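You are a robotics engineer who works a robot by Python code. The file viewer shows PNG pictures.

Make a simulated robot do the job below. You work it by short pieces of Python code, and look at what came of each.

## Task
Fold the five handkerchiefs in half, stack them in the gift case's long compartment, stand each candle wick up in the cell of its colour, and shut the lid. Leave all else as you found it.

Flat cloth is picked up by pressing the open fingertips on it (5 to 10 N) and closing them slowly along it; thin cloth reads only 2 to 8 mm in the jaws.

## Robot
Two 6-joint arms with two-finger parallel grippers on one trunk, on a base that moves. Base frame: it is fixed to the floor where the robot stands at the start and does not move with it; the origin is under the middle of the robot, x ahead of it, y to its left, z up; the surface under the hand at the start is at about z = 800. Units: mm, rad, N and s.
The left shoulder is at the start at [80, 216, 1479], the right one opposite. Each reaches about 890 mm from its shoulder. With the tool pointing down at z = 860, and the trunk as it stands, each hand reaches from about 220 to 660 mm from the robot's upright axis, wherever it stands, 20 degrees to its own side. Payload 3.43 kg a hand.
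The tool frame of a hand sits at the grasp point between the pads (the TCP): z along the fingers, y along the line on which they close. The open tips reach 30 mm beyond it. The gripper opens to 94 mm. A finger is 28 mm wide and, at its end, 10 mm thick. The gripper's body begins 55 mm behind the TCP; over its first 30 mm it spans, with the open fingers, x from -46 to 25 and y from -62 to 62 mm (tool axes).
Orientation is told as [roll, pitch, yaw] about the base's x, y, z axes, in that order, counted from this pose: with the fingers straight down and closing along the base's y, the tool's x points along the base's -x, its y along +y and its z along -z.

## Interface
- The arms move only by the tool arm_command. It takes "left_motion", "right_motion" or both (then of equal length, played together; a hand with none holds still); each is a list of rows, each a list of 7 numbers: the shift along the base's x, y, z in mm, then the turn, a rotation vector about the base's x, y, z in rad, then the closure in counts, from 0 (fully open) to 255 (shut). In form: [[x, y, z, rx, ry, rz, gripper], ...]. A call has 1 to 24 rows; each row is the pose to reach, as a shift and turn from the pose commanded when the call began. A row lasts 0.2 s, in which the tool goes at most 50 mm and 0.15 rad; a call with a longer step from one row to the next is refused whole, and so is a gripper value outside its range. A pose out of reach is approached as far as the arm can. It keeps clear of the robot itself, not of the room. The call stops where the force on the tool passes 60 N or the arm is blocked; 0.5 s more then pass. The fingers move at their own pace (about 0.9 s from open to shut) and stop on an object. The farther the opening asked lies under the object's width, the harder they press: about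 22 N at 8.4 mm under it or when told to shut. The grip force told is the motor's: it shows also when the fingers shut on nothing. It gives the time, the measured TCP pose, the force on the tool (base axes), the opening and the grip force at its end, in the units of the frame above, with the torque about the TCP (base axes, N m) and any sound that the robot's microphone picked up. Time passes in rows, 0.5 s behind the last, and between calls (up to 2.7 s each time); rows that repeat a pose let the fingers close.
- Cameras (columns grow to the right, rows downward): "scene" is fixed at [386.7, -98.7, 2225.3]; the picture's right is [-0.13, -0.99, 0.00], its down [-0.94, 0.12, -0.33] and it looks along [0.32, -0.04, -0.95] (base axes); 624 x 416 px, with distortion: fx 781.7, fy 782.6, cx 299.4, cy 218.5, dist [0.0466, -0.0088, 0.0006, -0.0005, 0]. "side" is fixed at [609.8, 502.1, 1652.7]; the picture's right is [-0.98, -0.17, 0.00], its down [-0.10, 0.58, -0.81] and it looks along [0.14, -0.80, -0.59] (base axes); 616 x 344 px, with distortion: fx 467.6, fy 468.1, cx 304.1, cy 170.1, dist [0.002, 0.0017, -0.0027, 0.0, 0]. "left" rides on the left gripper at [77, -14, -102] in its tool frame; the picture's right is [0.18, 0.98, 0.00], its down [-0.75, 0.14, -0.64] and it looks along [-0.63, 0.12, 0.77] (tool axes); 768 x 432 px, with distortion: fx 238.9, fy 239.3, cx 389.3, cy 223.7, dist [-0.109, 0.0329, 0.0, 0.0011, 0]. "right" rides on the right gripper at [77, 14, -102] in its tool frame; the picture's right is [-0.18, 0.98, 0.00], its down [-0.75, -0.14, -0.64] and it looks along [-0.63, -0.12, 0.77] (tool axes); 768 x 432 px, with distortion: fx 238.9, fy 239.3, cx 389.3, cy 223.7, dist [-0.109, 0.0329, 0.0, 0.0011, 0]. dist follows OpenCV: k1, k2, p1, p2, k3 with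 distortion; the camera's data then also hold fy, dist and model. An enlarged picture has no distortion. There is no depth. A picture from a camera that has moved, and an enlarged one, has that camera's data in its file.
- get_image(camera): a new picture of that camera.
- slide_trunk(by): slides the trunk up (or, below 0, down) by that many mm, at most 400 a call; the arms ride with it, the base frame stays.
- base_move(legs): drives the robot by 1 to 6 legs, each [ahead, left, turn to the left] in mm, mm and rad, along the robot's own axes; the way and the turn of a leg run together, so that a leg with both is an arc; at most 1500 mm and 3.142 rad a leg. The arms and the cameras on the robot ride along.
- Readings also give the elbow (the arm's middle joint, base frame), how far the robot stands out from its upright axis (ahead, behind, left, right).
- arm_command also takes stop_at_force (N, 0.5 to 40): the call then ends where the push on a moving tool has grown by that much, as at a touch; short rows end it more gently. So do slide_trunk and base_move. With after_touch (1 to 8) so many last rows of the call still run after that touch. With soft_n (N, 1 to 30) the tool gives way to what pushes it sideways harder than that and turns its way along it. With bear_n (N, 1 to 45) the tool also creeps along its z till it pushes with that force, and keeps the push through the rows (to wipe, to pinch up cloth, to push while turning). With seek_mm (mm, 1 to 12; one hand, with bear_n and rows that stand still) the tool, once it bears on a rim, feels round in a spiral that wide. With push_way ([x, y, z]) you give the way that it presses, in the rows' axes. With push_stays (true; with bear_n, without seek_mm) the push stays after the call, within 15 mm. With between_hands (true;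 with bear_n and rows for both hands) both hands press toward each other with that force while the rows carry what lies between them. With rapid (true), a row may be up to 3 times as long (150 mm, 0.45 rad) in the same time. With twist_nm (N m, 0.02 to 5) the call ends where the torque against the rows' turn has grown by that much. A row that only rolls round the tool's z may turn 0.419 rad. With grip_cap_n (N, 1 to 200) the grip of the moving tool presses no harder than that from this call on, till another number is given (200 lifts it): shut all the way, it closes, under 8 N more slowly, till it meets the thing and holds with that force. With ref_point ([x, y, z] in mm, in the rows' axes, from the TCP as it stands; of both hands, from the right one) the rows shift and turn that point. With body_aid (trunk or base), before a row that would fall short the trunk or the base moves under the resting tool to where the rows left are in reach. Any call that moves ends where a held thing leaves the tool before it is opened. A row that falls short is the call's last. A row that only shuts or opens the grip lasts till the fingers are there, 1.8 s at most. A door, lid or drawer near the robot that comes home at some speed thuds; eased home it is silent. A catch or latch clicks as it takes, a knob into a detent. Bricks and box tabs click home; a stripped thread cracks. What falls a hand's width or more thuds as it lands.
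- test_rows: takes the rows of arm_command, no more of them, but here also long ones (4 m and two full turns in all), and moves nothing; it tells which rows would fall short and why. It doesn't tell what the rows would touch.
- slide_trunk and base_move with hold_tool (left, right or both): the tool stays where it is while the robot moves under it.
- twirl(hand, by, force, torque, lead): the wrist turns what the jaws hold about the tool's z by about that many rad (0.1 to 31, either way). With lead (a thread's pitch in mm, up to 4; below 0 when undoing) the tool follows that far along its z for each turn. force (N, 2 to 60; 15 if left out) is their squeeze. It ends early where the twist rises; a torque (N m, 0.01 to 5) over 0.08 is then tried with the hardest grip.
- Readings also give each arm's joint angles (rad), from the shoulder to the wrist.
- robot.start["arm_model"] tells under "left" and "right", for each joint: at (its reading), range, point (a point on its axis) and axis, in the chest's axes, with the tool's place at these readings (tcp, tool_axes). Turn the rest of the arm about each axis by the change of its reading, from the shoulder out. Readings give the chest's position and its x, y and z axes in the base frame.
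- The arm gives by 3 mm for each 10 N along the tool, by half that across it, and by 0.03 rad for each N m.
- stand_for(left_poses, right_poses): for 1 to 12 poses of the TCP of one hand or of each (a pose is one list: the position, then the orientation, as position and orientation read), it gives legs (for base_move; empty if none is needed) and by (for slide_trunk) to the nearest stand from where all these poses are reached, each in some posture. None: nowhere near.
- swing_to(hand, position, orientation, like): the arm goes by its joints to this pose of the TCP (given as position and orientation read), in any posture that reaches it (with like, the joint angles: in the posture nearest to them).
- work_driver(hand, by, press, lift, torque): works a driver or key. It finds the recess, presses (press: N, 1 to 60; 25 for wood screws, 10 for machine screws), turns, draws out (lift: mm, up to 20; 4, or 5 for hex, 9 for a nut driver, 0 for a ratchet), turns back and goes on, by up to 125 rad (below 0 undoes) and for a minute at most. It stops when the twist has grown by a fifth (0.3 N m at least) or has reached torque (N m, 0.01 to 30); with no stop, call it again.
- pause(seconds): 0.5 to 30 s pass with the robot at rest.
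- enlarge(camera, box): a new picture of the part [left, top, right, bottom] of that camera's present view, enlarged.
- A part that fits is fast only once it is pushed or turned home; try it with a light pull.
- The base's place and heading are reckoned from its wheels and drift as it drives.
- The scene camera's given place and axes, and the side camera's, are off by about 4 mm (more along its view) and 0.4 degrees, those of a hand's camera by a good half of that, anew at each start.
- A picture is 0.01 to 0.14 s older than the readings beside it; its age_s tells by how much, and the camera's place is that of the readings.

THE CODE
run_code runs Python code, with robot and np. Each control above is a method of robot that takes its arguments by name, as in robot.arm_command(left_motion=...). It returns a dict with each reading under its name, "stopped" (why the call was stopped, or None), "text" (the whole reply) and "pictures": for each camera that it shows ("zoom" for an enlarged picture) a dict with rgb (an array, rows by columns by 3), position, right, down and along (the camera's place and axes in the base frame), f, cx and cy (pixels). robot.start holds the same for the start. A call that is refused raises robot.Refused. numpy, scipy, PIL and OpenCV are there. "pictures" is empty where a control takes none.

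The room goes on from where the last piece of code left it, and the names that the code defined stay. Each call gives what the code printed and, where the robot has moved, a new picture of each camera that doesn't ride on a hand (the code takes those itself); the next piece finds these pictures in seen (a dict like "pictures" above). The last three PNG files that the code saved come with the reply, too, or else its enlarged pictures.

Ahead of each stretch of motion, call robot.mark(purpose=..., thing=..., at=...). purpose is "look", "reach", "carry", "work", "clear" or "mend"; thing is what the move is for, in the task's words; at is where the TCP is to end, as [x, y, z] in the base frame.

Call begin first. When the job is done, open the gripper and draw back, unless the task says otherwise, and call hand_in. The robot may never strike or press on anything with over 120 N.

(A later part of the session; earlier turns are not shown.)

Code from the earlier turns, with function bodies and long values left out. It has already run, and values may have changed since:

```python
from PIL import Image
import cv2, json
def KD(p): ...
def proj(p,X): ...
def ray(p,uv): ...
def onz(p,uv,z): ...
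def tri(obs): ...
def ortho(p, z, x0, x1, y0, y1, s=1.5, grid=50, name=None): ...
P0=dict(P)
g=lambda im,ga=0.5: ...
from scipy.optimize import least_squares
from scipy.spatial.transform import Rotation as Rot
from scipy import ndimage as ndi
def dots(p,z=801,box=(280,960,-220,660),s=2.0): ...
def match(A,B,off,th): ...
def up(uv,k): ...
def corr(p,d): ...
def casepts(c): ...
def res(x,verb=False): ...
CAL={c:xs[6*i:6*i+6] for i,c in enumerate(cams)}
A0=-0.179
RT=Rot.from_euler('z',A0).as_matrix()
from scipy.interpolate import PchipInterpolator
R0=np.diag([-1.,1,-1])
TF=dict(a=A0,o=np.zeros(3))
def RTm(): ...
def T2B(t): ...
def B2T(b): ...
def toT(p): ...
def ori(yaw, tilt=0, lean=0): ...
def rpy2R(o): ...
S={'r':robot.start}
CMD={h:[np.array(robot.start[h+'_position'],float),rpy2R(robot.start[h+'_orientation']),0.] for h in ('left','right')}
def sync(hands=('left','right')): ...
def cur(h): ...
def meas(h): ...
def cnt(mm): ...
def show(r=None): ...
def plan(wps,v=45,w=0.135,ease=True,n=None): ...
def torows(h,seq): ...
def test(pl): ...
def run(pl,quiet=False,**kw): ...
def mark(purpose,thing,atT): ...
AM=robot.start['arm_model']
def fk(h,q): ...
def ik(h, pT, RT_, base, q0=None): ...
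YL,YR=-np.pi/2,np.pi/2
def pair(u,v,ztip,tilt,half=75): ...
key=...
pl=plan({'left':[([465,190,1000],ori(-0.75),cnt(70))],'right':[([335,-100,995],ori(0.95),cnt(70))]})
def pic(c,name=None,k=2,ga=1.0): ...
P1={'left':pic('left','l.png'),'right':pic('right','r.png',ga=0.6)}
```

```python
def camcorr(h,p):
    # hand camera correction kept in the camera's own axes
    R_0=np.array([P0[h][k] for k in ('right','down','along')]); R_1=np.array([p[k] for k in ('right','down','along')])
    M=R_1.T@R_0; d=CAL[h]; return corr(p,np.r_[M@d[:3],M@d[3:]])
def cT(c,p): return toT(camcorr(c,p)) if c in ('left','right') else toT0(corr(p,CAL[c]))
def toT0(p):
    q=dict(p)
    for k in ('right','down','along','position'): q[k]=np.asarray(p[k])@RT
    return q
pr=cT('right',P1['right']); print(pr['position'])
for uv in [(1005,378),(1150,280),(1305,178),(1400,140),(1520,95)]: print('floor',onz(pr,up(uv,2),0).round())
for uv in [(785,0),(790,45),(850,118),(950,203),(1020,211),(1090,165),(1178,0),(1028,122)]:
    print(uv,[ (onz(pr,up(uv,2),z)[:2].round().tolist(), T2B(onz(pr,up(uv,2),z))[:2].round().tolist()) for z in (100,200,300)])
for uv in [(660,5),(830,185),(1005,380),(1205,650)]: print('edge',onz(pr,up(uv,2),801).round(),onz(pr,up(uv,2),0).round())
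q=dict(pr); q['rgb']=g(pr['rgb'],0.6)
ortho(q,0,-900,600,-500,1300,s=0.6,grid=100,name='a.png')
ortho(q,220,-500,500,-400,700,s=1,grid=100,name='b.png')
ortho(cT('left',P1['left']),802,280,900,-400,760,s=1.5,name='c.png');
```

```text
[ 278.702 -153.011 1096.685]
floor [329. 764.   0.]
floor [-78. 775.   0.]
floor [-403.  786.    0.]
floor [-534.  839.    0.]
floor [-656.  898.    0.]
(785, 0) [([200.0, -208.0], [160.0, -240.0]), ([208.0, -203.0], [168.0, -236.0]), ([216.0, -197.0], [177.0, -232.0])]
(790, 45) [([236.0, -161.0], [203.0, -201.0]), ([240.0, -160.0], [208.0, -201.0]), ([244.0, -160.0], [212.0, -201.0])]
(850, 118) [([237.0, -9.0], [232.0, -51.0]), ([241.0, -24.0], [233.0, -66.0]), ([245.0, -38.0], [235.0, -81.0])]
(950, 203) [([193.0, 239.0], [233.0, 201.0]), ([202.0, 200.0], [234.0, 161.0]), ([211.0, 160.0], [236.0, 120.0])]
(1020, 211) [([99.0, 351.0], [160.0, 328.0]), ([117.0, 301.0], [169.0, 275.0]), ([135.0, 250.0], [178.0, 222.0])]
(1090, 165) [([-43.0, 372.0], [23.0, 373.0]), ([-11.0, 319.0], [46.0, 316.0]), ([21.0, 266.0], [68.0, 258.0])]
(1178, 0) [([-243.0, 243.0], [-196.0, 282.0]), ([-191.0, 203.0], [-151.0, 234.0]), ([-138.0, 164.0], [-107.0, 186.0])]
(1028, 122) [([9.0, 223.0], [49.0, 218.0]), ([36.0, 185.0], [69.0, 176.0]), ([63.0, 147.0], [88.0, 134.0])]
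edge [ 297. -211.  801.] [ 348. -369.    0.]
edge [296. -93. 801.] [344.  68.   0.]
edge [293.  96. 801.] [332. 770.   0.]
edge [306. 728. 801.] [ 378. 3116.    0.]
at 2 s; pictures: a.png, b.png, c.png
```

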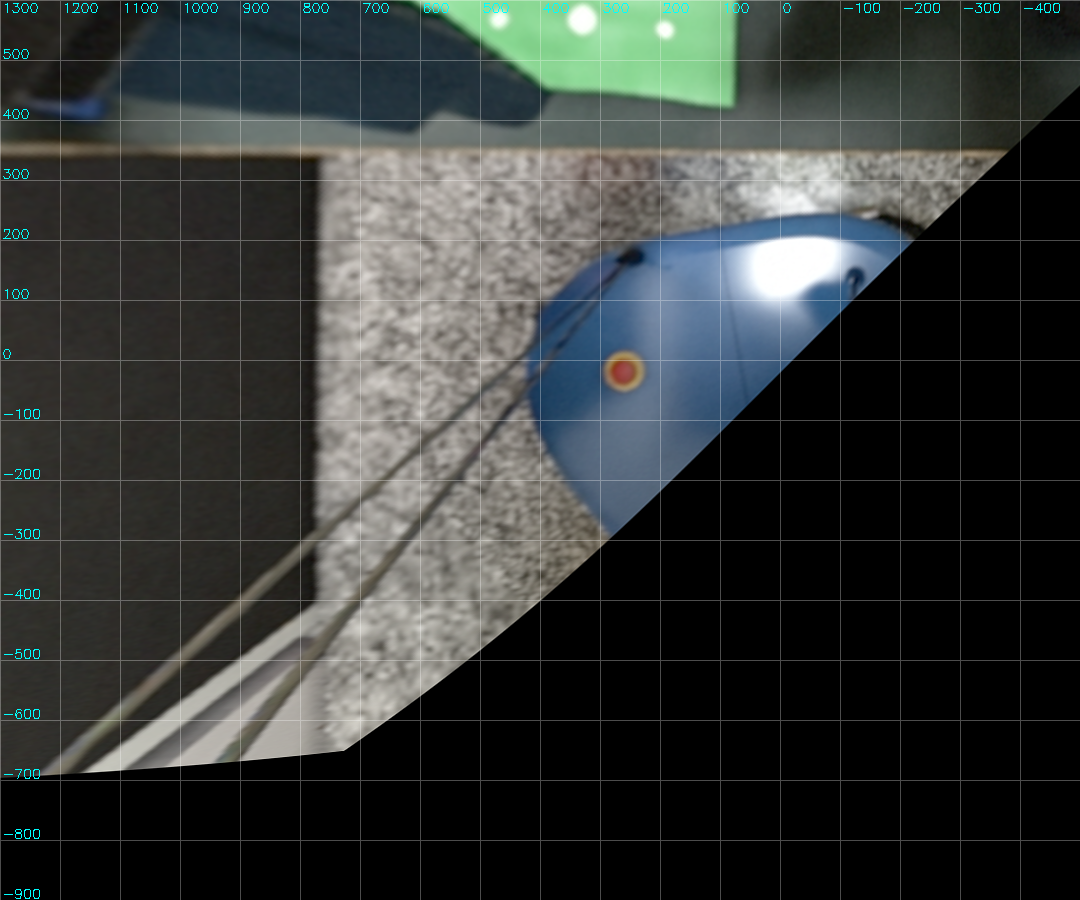

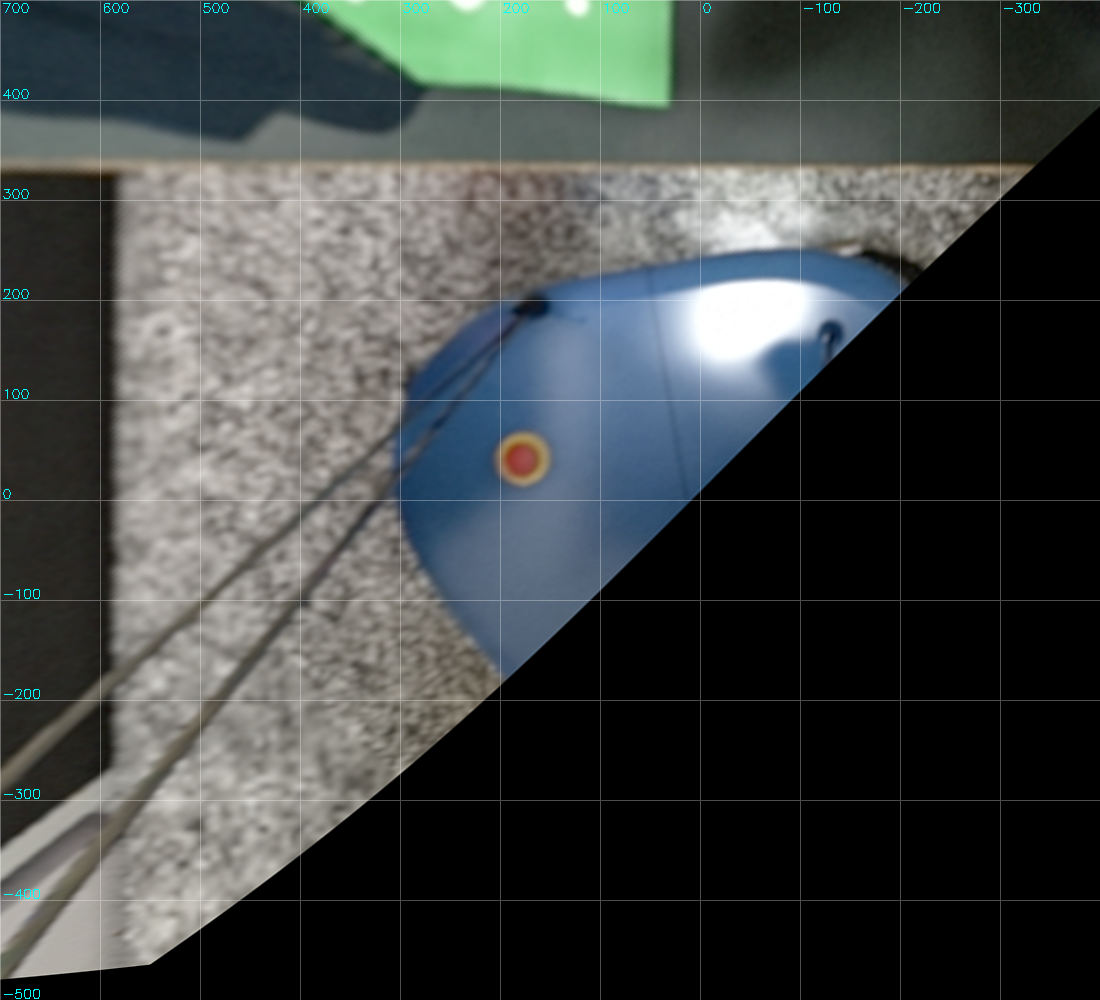

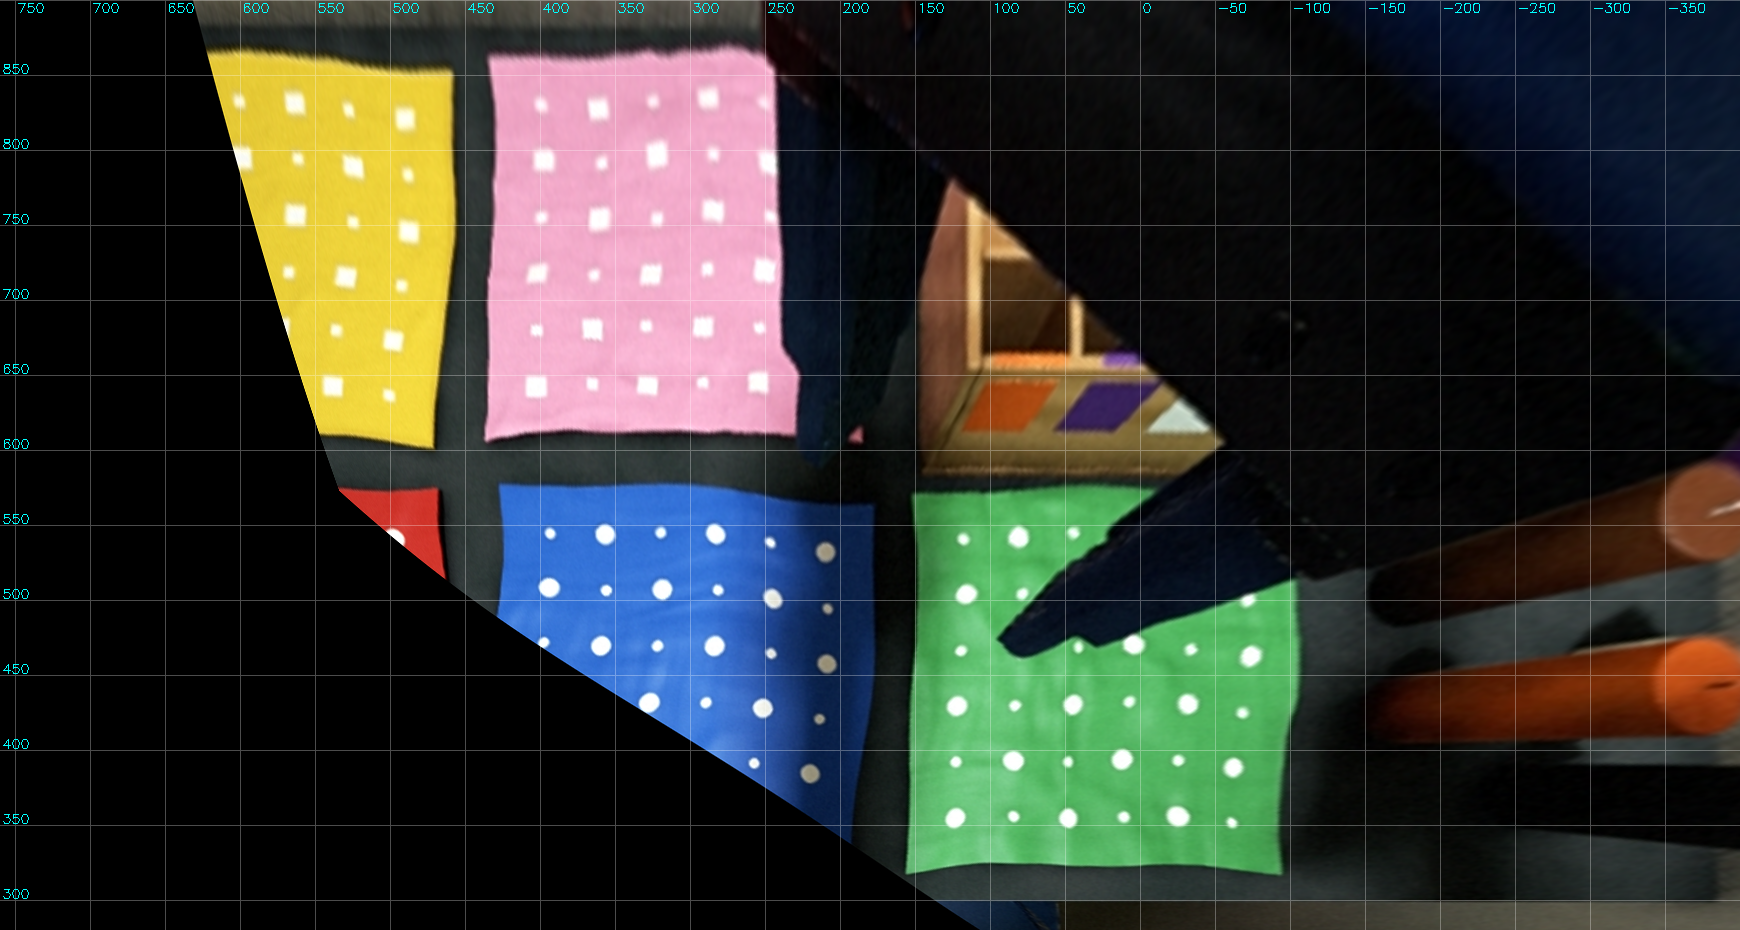

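```python
def pathkeys(u,v):
    return [pair(u,v,802,0),pair(u+8,v,900,0.15),pair(max(u+50,520) if u<600 else 715,v if u>600 else v*0.8,1000,0.45),pair(660,min(v,v*0.45),1010,0.5),pair(800,-15,1000,0.5),pair(808,-15,915,0.5),pair(707,-15,842,0.45)]
def score(base,ks):
    o=[]
    for d in ks:
        rr=[ik(h,*d[h],base) for h in d]
        o.append((round(max(r[1] for r in rr)),round(min(min(r[2],r[0][3]-0.22) for r in rr),2)))
    return o
for base in [(70,150,0,1380),(70,120,0,1380),(70,150,0,1350),(50,150,0,1350)]:
    print(base); print('  green',score(base,pathkeys(450,30))); print('  blue ',score(base,pathkeys(450,309)))
for base in [(70,150,0,1250),(70,200,0,1250),(70,200,0,1280),(80,220,0.0,1280),(80,200,0.1,1280)]:
    print(base); print('  pink',score(base,pathkeys(736,310)))
z=robot.enlarge(camera='side',box=[470,190,610,310])
```

```text
(70, 150, 0, 1380)
  green [(0, 0.26), (0, 0.09), (0, 0.08), (0, 0.24), (0, 0.49), (0, np.float64(0.29)), (0, 0.73)]
  blue  [(0, 0.26), (0, 0.1), (0, 0.08), (0, 0.24), (0, 0.49), (0, np.float64(0.29)), (0, 0.73)]
(70, 120, 0, 1380)
  green [(0, 0.26), (0, 0.08), (0, 0.08), (0, 0.24), (0, 0.49), (0, np.float64(0.48)), (0, 0.73)]
  blue  [(0, 0.26), (0, 0.1), (0, 0.08), (0, 0.24), (0, 0.49), (0, np.float64(0.48)), (0, 0.73)]
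(70, 150, 0, 1350)
  green [(0, 0.16), (1, 0.0), (1, 0.0), (0, 0.15), (0, 0.41), (0, np.float64(0.46)), (0, 0.64)]
  blue  [(0, 0.16), (1, 0.0), (3, 0.0), (0, 0.16), (0, 0.41), (0, np.float64(0.46)), (0, 0.64)]
(50, 150, 0, 1350)
  green [(0, 0.16), (1, 0.0), (0, 0.01), (0, 0.18), (0, 0.46), (0, np.float64(0.13)), (0, 0.67)]
  blue  [(0, 0.16), (1, 0.0), (0, 0.01), (0, 0.19), (0, 0.46), (0, np.float64(0.13)), (0, 0.67)]
(70, 150, 0, 1250)
  pink [(6, np.float64(-0.0)), (0, 0.05), (8, 0.0), (19, 0.0), (0, 0.19), (0, 0.4), (0, 0.35)]
(70, 200, 0, 1250)
  pink [(0, 0.22), (0, 0.05), (8, 0.0), (22, 0.0), (0, 0.2), (0, 0.4), (0, 0.36)]
(70, 200, 0, 1280)
  pink [(0, np.float64(0.13)), (0, 0.13), (0, 0.03), (8, 0.0), (0, 0.26), (0, np.float64(0.4)), (0, 0.44)]
(80, 220, 0.0, 1280)
  pink [(0, 0.28), (0, 0.1), (0, 0.01), (11, 0.0), (0, 0.24), (0, np.float64(0.35)), (0, 0.43)]
(80, 200, 0.1, 1280)
  pink [(0, 0.35), (0, 0.16), (0, 0.05), (16, 0.0), (0, 0.19), (0, np.float64(0.04)), (0, 0.4)]
at 2 s; pictures: 020_zoom.png
```

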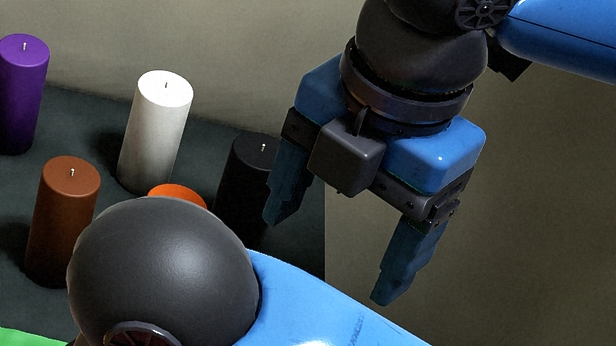

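```python
def baseT():
    r=S['r']; c=np.array(r['chest position']); ax=np.array(r['chest axes'])[0]
    p=B2T(c); return np.array([p[0],p[1],np.arctan2(ax[1],ax[0])-TF['a'],c[2]])
def drive(u,v,hd,**kw):
    b=baseT(); th=hd-b[2]; d=np.array([u-b[0],v-b[1]])
    a=-(b[2]+th/2); Rm=np.array([[np.cos(a),-np.sin(a)],[np.sin(a),np.cos(a)]])
    d=Rm@d/np.sinc(th/2/np.pi)
    r=robot.base_move(legs=[[float(d[0]),float(d[1]),float(th)]],**kw); S['r']=r; sync(); show(r); print(' baseT',baseT().round(3)); return r
def trunk(by,**kw):
    r=robot.slide_trunk(by=float(by),**kw); S['r']=r; sync(); show(r); return r
print(baseT())
mark('reach','green handkerchief',[450,30,870])
r=drive(70,140,0)
print(r['text'])
```

```text
[   0.116   -0.081    0.179 1478.8  ]
t 4.3 stopped None base [93.0, 125.5, -0.179] chest z 1478.7
  left T [562.3 244.7 999.3] z [-0.004 -0.001 -1.   ] y [ 0.802  0.597 -0.004] F [-1.  0.  0.] M [ 0.02 -0.33 -0.14] open 71.0 gf 0.0 q [-0.264, 0.22, 0.0, 1.695, 0.002, -1.916, -0.667]
  right T [382.5 -17.6 994.8] z [ 0.  0. -1.] y [-0.695  0.719  0.   ] F [-1.5  0.3 -1. ] M [ 0.01 -0.25  0.08] open 70.5 gf 0.1 q [-0.243, -0.298, 0.0, 2.234, 0.002, -1.934, -0.525]
 baseT [  71.585  141.303   -0.001 1478.7  ]
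t: 4.3
left_position: [596.9, 140.7, 999.3]
left_orientation: [-0.004, 0.002, -1.11]
left_ft_force: [-1.0, 0.2, 0.0]
left_wrist_torque: [-0.04, -0.33, -0.14]
left_opening: 71.0
left_gripper_force: 0.0
left_joint angles: [-0.264, 0.22, 0.0, 1.695, 0.002, -1.916, -0.667]
left_elbow: [315.0, 274.0, 1133.0]
right_position: [373.3, -85.4, 994.8]
right_orientation: [0.0, 0.0, 0.59]
right_ft_force: [-1.4, 0.6, -1.0]
right_wrist_torque: [-0.04, -0.25, 0.08]
right_opening: 70.5
right_gripper_force: 0.1
right_joint angles: [-0.243, -0.298, 0.0, 2.234, 0.002, -1.934, -0.525]
right_elbow: [63.0, -106.0, 1122.0]
trunk travel left (down, up): [-810.0, 30.0]
robot x, y, heading: [93.0, 125.5, -0.179]
stands out: [550.0, 400.0, 370.0, 350.0]
chest position: [95.6, 126.3, 1478.7]
chest axes: [[0.9838, -0.1792, -0.0011], [0.1792, 0.9838, -0.0011], [0.0013, 0.0009, 1.0]]
at 4 s; pictures: scene, side
```

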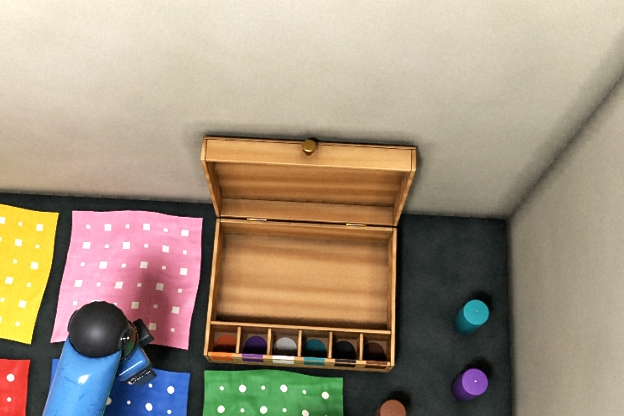

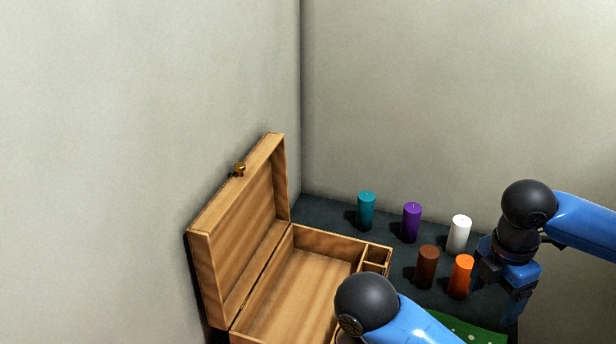

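```python
P2={'left':pic('left'),'right':pic('right')}
r=trunk(-100)
P3={'left':pic('left','l.png'),'right':pic('right','r.png')}
```

```text
t 6.1 stopped None base [92.8, 125.2, -0.179] chest z 1378.5
  left T [561.7 243.2 900.3] z [-0.002 -0.001 -1.   ] y [ 0.803  0.595 -0.002] F [-0.8  0.8 -0.2] M [-0.07 -0.26 -0.14] open 71.0 gf 0.1 q [-0.264, 0.22, 0.0, 1.695, 0.002, -1.916, -0.667]
  right T [382. -19. 895.] z [ 0.001  0.001 -1.   ] y [-0.695  0.719  0.   ] F [-0.   0.7 -0.3] M [-0.15  0.03  0.16] open 70.5 gf 0.2 q [-0.243, -0.298, 0.0, 2.234, 0.002, -1.934, -0.527]
at 6 s; pictures: scene, side, l.png, r.png
```

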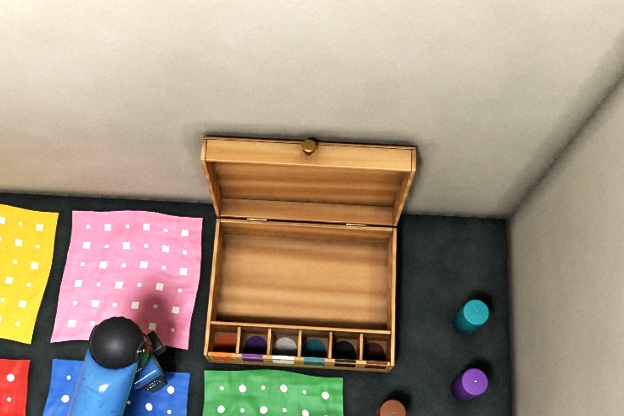

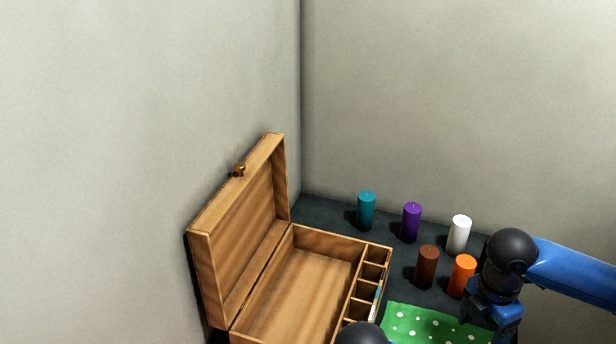

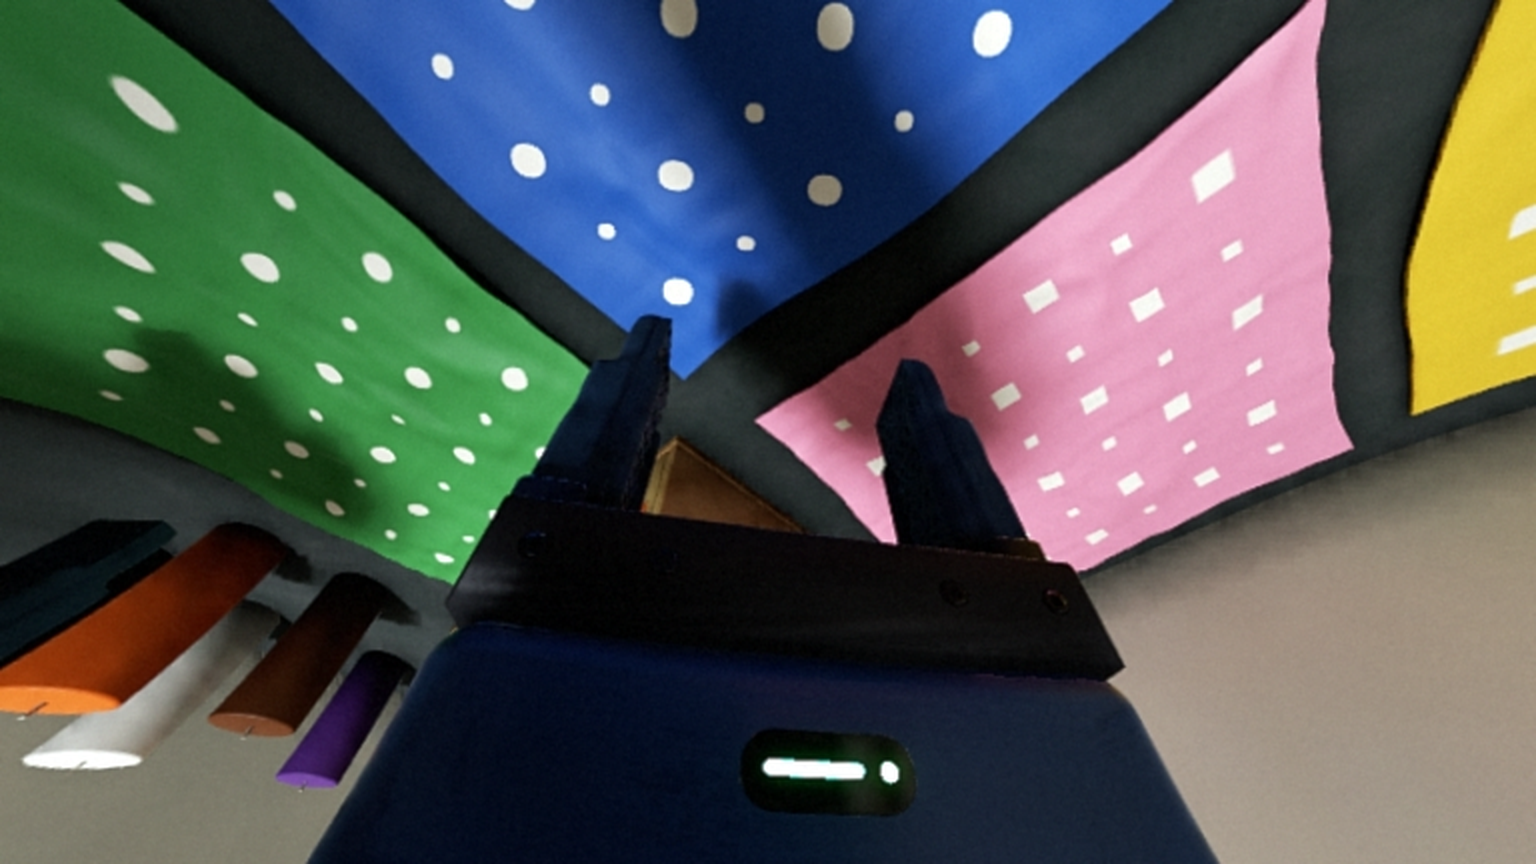

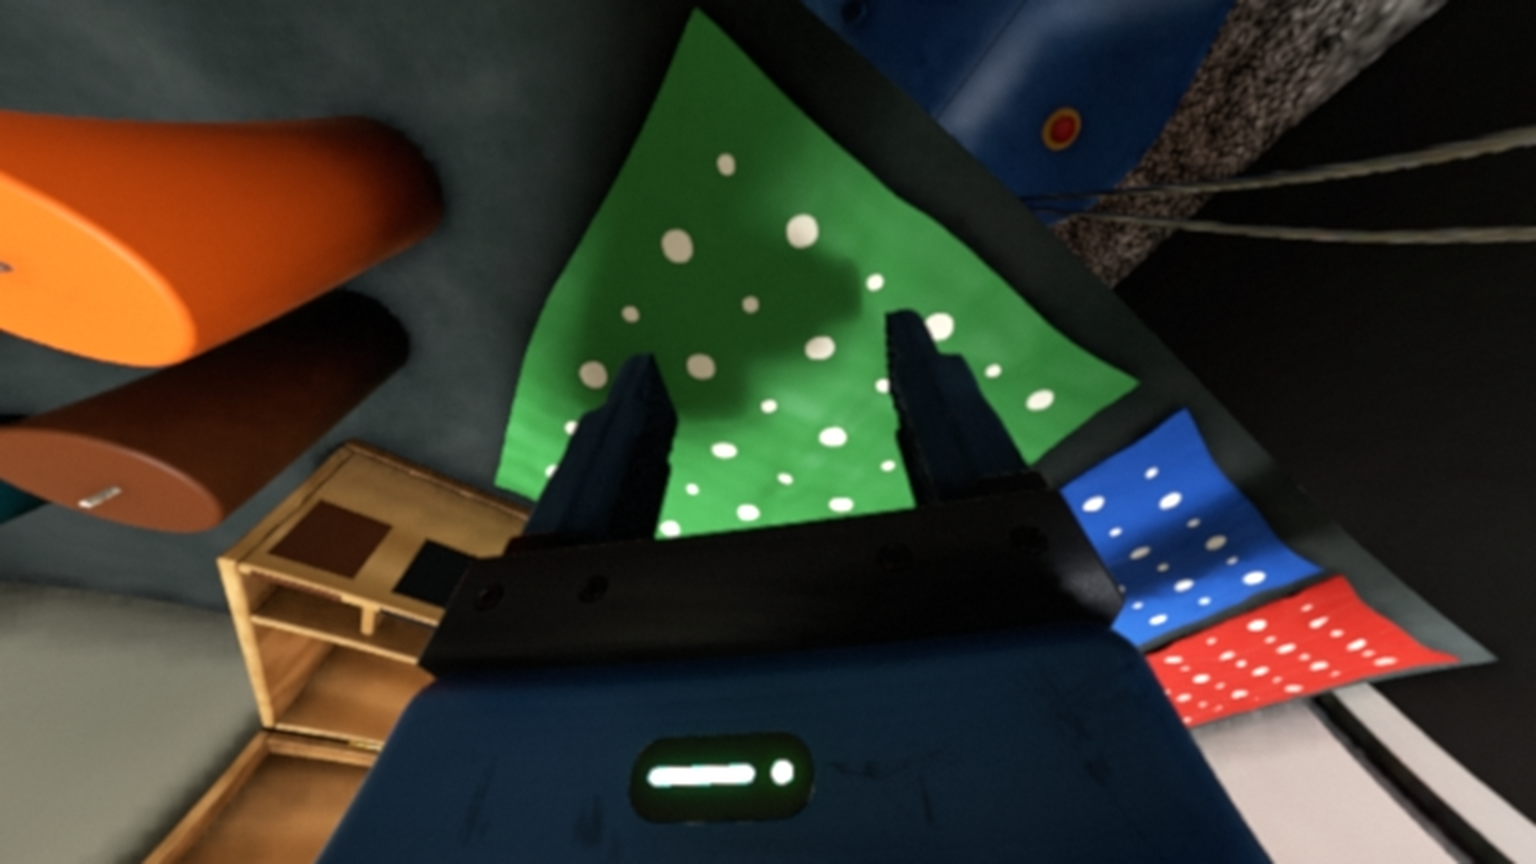

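```python
CEN={'green':(449.5,30),'blue':(449,309),'red':(450,592),'pink':(736,310),'yellow':(735,588)}
def dotsT(pT,z=802,s=2.0,box=(300,880,-110,730)):
    x0,x1,y0,y1=box
    im=ortho(pT,z,x0,x1,y0,y1,s=s,grid=0).astype(float)
    mn=im.min(2); mx=im.max(2)
    bg=ndi.median_filter(mn[::4,::4].astype(np.uint8),size=15).astype(float); bg=cv2.resize(bg,(mn.shape[1],mn.shape[0]))
    top=ndi.maximum_filter(mn,size=21)
    m=(mn>bg+0.5*(top-bg))&(top-bg>35)&(mn>90)&(mx-mn<0.45*mx)
    lab,n=ndi.label(m); out=[]
    for i,sl in enumerate(ndi.find_objects(lab)):
        a=(lab[sl]==i+1); A=a.sum()/s/s; h,w=a.shape
        if 18<A<260 and max(h,w)/s<21 and min(h,w)/max(h,w)>0.68 and a.mean()>0.6:
            r,c=ndi.center_of_mass(a); r+=sl[0].start; c+=sl[1].start
            ring=np.array([im[int(np.clip(r+26*np.sin(t),0,im.shape[0]-1)),int(np.clip(c+26*np.cos(t),0,im.shape[1]-1))] for t in np.arange(12)*np.pi/6])
            if ring.max(1).min()>0.45*np.median(ring.max(1)) and ((ring.max(1)-ring.min(1))/(ring.max(1)+1)).min()>0.17:
                out.append([x1-r/s,y1-c/s,z])
    return np.array(out).reshape(-1,3)
def label(X):
    for k,(u,v) in CEN.items():
        a=(X[0]-u)/37.5+2.5; b=(X[1]-v)/37.5+2.5
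        i,j=int(round(a)),int(round(b))
        if 0<=i<6 and 0<=j<6 and abs(a-i)<0.36 and abs(b-j)<0.36: return (k,i,j)
VIEWS=[]
def addview(c,p,stand,skip=()):
    pT=cT(c,p); D=dotsT(pT); o={}
    for X in D:
        l=label(X)
        if l and l[0] not in skip: o[l]=proj(pT,X)
    VIEWS.append(dict(c=c,p=p,stand=stand,dots=o,pts={})); print(c,stand,len(o)); return VIEWS[-1]
for c in ('scene','left','right'): addview(c,P0[c],0)
for c in ('left','right'): addview(c,P1[c],0)
for PP in (P2,P3):
    for c in ('left','right'): addview(c,PP[c],1)
addview('scene',pic('scene'),0)
def camx(c,p,d,st=(0,0,0)):
    # d: error in the camera's own axes; st: drift (da,du,dv) about the point (450,150) of the table frame
    R=np.array([p[k] for k in ('right','down','along')],float)
    U_,_,V_=np.linalg.svd(R); R=U_@V_
    q=dict(p); q['right'],q['down'],q['along']=R
    q=toT0(corr(q,np.r_[R.T@d[:3],R.T@d[3:6]]))
    Rz=Rot.from_euler('z',st[0]).as_matrix(); o=np.array([450,150,0.])
    for k in ('right','down','along'): q[k]=Rz@q[k]
    q['position']=Rz@(q['position']-o)+o+np.array([st[1],st[2],0]); return q
from collections import Counter
def bundle():
    global DOT,CC,ST,ZC
    ct=Counter(l for v in VIEWS for l in v['dots']); L=[l for l in ct]; ix={l:i for i,l in enumerate(L)}
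    ns=max(v['stand'] for v in VIEWS); cs=['scene','left','right']; nv=len(VIEWS)
    def unpack(x): return {c:x[6*i:6*i+6] for i,c in enumerate(cs)},np.vstack([np.zeros(3),x[18:18+3*ns].reshape(-1,3)]),x[18+3*ns],x[19+3*ns:19+3*ns+6*nv].reshape(-1,6)
    def inner(x):
        cc,st,z,pv=unpack(x); rows=[]
        for k,v in enumerate(VIEWS):
            if not v['dots']: continue
            q=camx(v['c'],v['p'],cc[v['c']]+(pv[k] if v['c']!='scene' else 0),st[v['stand']]); K,D,R,C=KD(q)
            if 'n' not in v: v['n']=cv2.undistortPointsIter(np.array(list(v['dots'].values()))[:,None],K,D,None,None,(3,100,1e-10))[:,0]
            d=np.c_[v['n'],np.ones(len(v['n']))]@R; X=C+d*((z-C[2])/d[:,2])[:,None]
            dist=np.linalg.norm(X-C,axis=1); sg=np.hypot(0.25*dist/q['f']*dist/(C[2]-z),0.8*np.linalg.norm((X-C)[:,:2],axis=1)/(C[2]-z))+0.2
            rows.append((np.array([ix[l] for l in v['dots']]),X[:,:2],1/sg))
        I=np.concatenate([r[0] for r in rows]);X=np.vstack([r[1] for r in rows]);w=np.concatenate([r[2] for r in rows])
        M=np.stack([np.bincount(I,X[:,k]*w*w)/np.bincount(I,w*w) for k in (0,1)],1)
        return I,X,w,M
    def f(x):
        cc,st,z,pv=unpack(x); I,X,w,M=inner(x)
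        r=[((X-M[I])*w[:,None]).ravel()]
        for c,s in zip(cs,(1.3,.55,.55)): r+=[cc[c][:3]/(0.006*s),cc[c][3:]/(3.5*s)]
        r+=[(st/np.array([0.02,15,15])).ravel(),[(z-802)/ZSIG],(pv/np.array([.001]*3+[.5]*3)).ravel()]
        return np.concatenate(r)
    x=np.zeros(19+3*ns+6*nv); x[18+3*ns]=802
    s=least_squares(f,x,loss='soft_l1',x_scale='jac'); CC,ST,ZC,pv=unpack(s.x); I,X,w,M=inner(s.x)
    DOT={l:M[ix[l]] for l in L}
    print('rms',np.sqrt(np.mean((X-M[I])**2)).round(2),'z',round(ZC,1)); print(CC); print(ST)
ZSIG=4
bundle()
def grid(k):
    G=np.full((6,6,2),np.nan)
    for (c,i,j),X in DOT.items():
        if c==k: G[i,j]=X
    return G
for k in CEN:
    G=grid(k); print(k,'n',np.isfinite(G[...,0]).sum(),'mid u per column',((G[2,:,0]+G[3,:,0])/2).round(1),'outer',((G[0,:,0]+G[5,:,0])/2).round(1),'v',np.nanmean(G[2:4,:,1],0).round(1))
```

```text
scene 0 55
left 0 101
right 0 79
left 0 88
right 0 23
left 1 79
right 1 46
left 1 61
right 1 26
scene 0 56
rms 0.82 z 802.6
{'scene': array([-0.014, -0.004, -0.006,  1.033,  0.341, -0.681]), 'left': array([-0.001,  0.002,  0.002, -0.903, -1.871, -1.924]), 'right': array([-0.   ,  0.007,  0.   , -0.262,  0.274,  0.871])}
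[[0.    0.    0.   ]
 [0.    1.173 1.245]]
green n 36 mid u per column [444.  449.2 451.4 449.5 448.1 447.5] outer [444.5 448.5 450.5 449.5 448.5 447.1] v [-66.7 -28.8   9.4  47.3  84.9 123.1]
blue n 36 mid u per column [438.6 445.6 449.8 449.6 450.3 452.1] outer [439.2 445.  448.9 448.8 450.9 451. ] v [213.4 250.8 288.6 326.5 364.3 402.3]
red n 36 mid u per column [445.3 449.8 451.3 448.6 446.8 445.8] outer [445.5 449.7 450.2 448.7 447.3 445.1] v [494.2 533.2 571.1 609.5 649.3 687.4]
pink n 36 mid u per column [730.3 735.7 738.1 734.6 734.  734.2] outer [730.9 735.5 737.6 736.1 734.4 733.6] v [213.  251.1 289.1 326.6 364.6 402.7]
code14:81: RuntimeWarning: Mean of empty slice
  G=grid(k); print(k,'n',np.isfinite(G[...,0]).sum(),'mid u per column',((G[2,:,0]+G[3,:,0])/2).round(1),'outer',((G[0,:,0]+G[5,:,0])/2).round(1),'v',np.nanmean(G[2:4,:,1],0).round(1))
yellow n 20 mid u per column [726.2 732.5 735.9   nan   nan   nan] outer [727.1 732.9   nan   nan 735.6   nan] v [492.5 529.9 568.    nan   nan   nan]
at 6 s; pictures: none, as the robot has not moved
```

```python
DRIFT=[np.array(ST[1])]
def setdrift(st):
    # true T = Rz(da)(T0-o)+o+d, T0 = reckoned
    da=st[0]; o=np.array([450,150,0.]); Rz=Rot.from_euler('z',da).as_matrix()
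    TF['a']=A0-da; TF['o']=RT@(o-Rz.T@(o+np.array([st[1],st[2],0]))); DRIFT[0]=np.array(st)
setdrift(ST[1])
def cT(c,p):
    if c=='side': return toT0(corr(p,CAL[c]))
    return camx(c,p,CC[c],DRIFT[0] if c!='scene' else (0,0,0))
print(cur('left')[0],cur('right')[0])
G45=cnt(45)
pl=plan({'left':[([470,135,880],ori(-1.38),cnt(50)),([448,103,839],ori(YL),G45)],
         'right':[([436,-41,872],ori(1.4),cnt(50)),([448,-47,839],ori(YR),G45)]},v=[40,22])
test(pl)
mark('reach','green handkerchief',[448,28,832])
run(pl)
P4={'left':pic('left','l.png'),'right':pic('right','r.png')}
```

```text
[562.809 244.482 900.3  ] [383.23  -17.777 895.   ]
10 rows: every row is in reach
t 8.6 stopped None base [92.8, 125.2, -0.179] chest z 1378.6
  left T [447.1 103.2 838.1] z [-0.     0.002 -1.   ] y [ 1.     0.005 -0.   ] F [-1.4  0.9 -0.6] M [-0.03 -0.4  -0.09] open 46.0 gf 0.1 q [-0.709, 0.093, 0.0, 1.663, -0.002, -1.758, -0.859]
  right T [447.9 -46.8 839.1] z [-0.003  0.002 -1.   ] y [-1.    -0.002  0.003] F [-0.6  0.4 -0.7] M [-0.13  0.02  0.05] open 45.5 gf 0.2 q [-0.094, -0.155, 0.0, 1.934, 0.002, -1.782, -1.477]
at 9 s; pictures: scene, side, l.png, r.png
```

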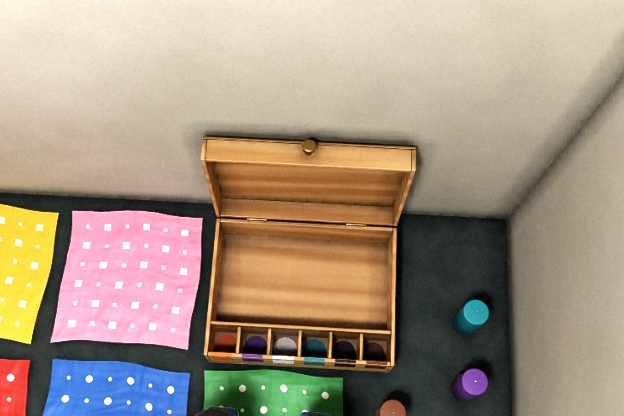

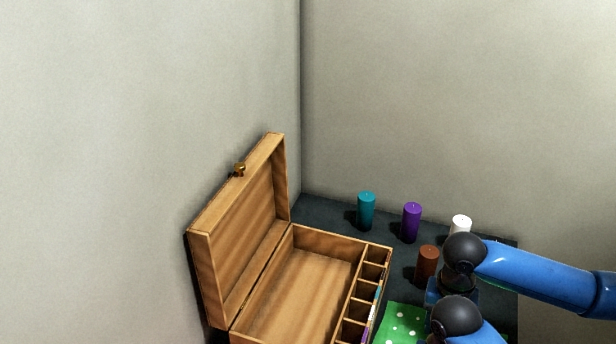

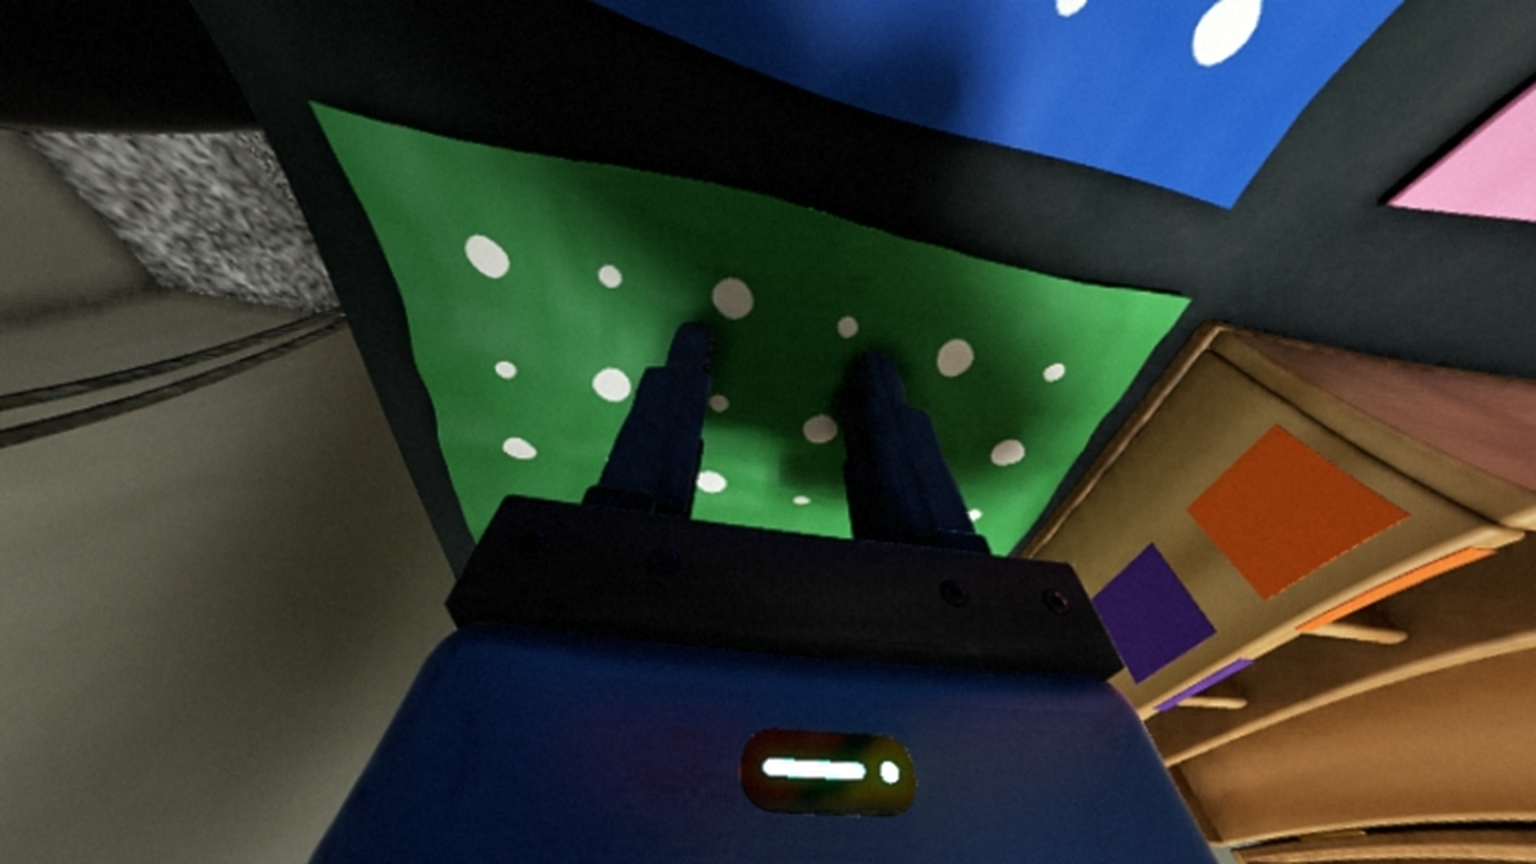

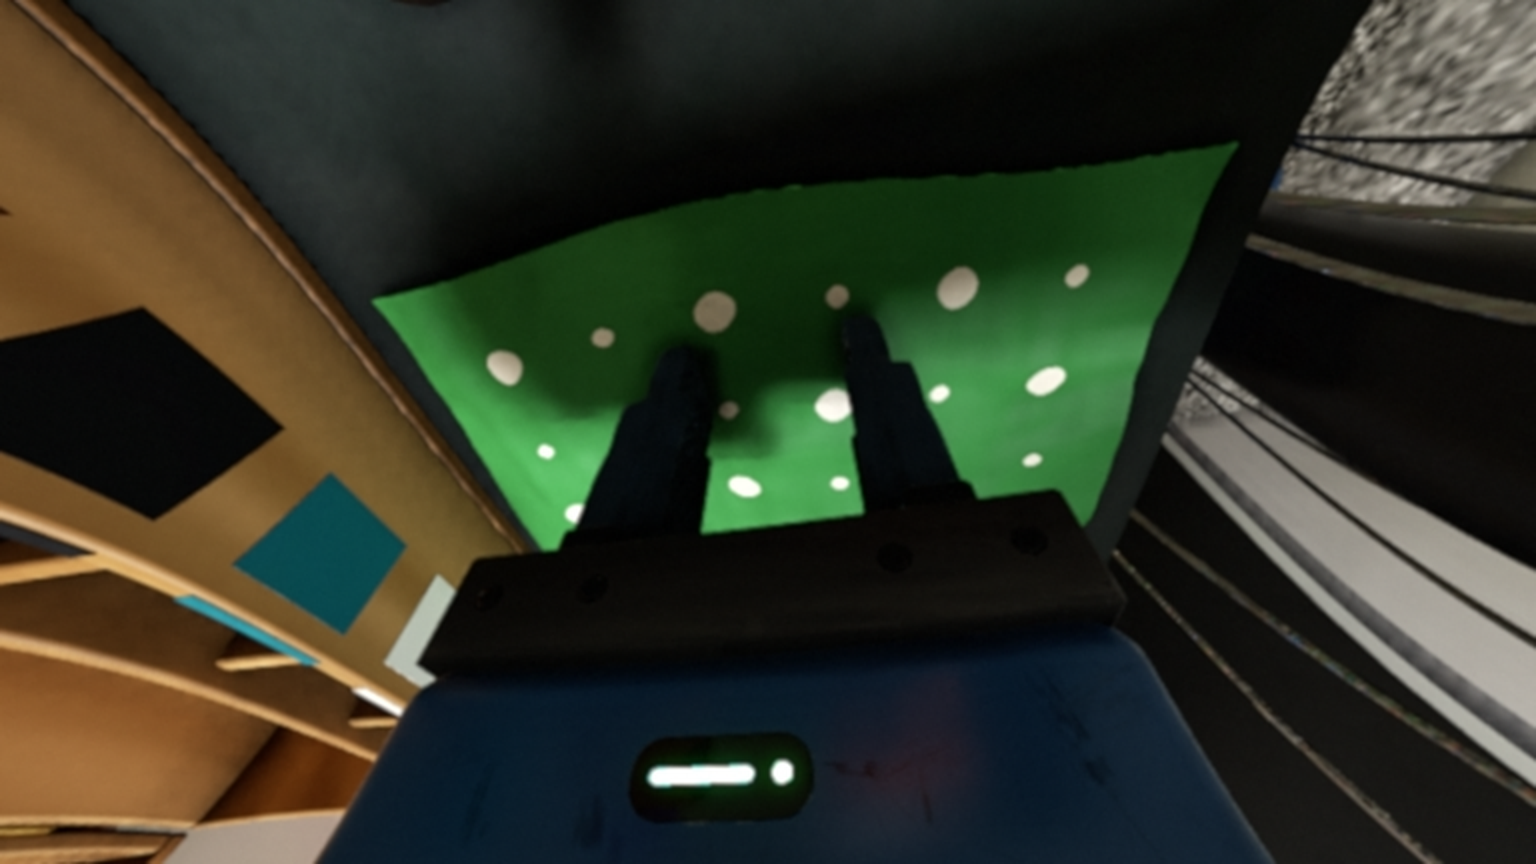

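```python
for c in ('left','right'): addview(c,P4[c],1)
def still(gs,hands=('left','right')): return {h:[(cur(h)[0],cur(h)[1],g_) for g_ in gs] for h in hands}
mark('work','green handkerchief',[448,28,832])
gs=[G45]*8+[cnt(w) for w in (40,35,30,25,20,15,10,5)]+[255,255]
r=run(still(gs),bear_n=7)
print(r['text'])
P5={'left':pic('left','l.png'),'right':pic('right','r.png')}
```

```text
left 1 7
right 1 8
t 17.4 stopped None base [92.8, 125.2, -0.179] chest z 1378.6
  left T [446.8 102.8 831.1] z [ 0.002 -0.002 -1.   ] y [1.    0.001 0.002] F [-2.7  0.9  6.8] M [ 0.17 -0.14 -0.16] open 2.3 gf 22.1 q [-0.707, 0.093, 0.0, 1.639, 0.0, -1.731, -0.862]
  right T [447.  -46.5 831.1] z [ 0.007  0.    -1.   ] y [-1.    -0.002 -0.007] F [ 0.2 -0.3  8.1] M [-0.15  0.06  0.24] open 8.8 gf 7.9 q [-0.096, -0.161, 0.0, 1.913, 0.0, -1.745, -1.477]
t: 17.4
left_position: [456.6, 20.6, 831.1]
left_orientation: [0.002, -0.002, -1.749]
left_ft_force: [-2.5, 1.4, 6.8]
left_mean force: [-2.23, 1.05, 6.53]
left_wrist_torque: [0.14, -0.17, -0.16]
left_opening: 2.3
left_gripper_force: 22.1
left_joint angles: [-0.707, 0.093, 0.0, 1.639, 0.0, -1.731, -0.862]
left_elbow: [256.0, 268.0, 1021.0]
right_position: [430.1, -126.3, 831.1]
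right_orientation: [-0.007, 0.0, 1.393]
right_ft_force: [0.1, -0.3, 8.1]
right_mean force: [-0.14, 1.3, 6.29]
right_wrist_torque: [-0.14, 0.09, 0.24]
right_opening: 8.8
right_gripper_force: 7.9
right_joint angles: [-0.096, -0.161, 0.0, 1.913, 0.0, -1.745, -1.477]
right_elbow: [112.0, -100.0, 1015.0]
left joints allow a turn about the tool's z of: [2.094, -3.84]
right joints allow a turn about the tool's z of: [4.363, -1.396]
trunk travel left (down, up): [-710.0, 130.0]
robot x, y, heading: [92.8, 125.2, -0.179]
stands out: [430.0, 400.0, 370.0, 350.0]
chest position: [92.1, 125.6, 1378.6]
chest axes: [[0.9838, -0.1795, 0.0013], [0.1795, 0.9838, -0.0004], [-0.0012, 0.0006, 1.0]]
at 17 s; pictures: scene, side, l.png, r.png
```

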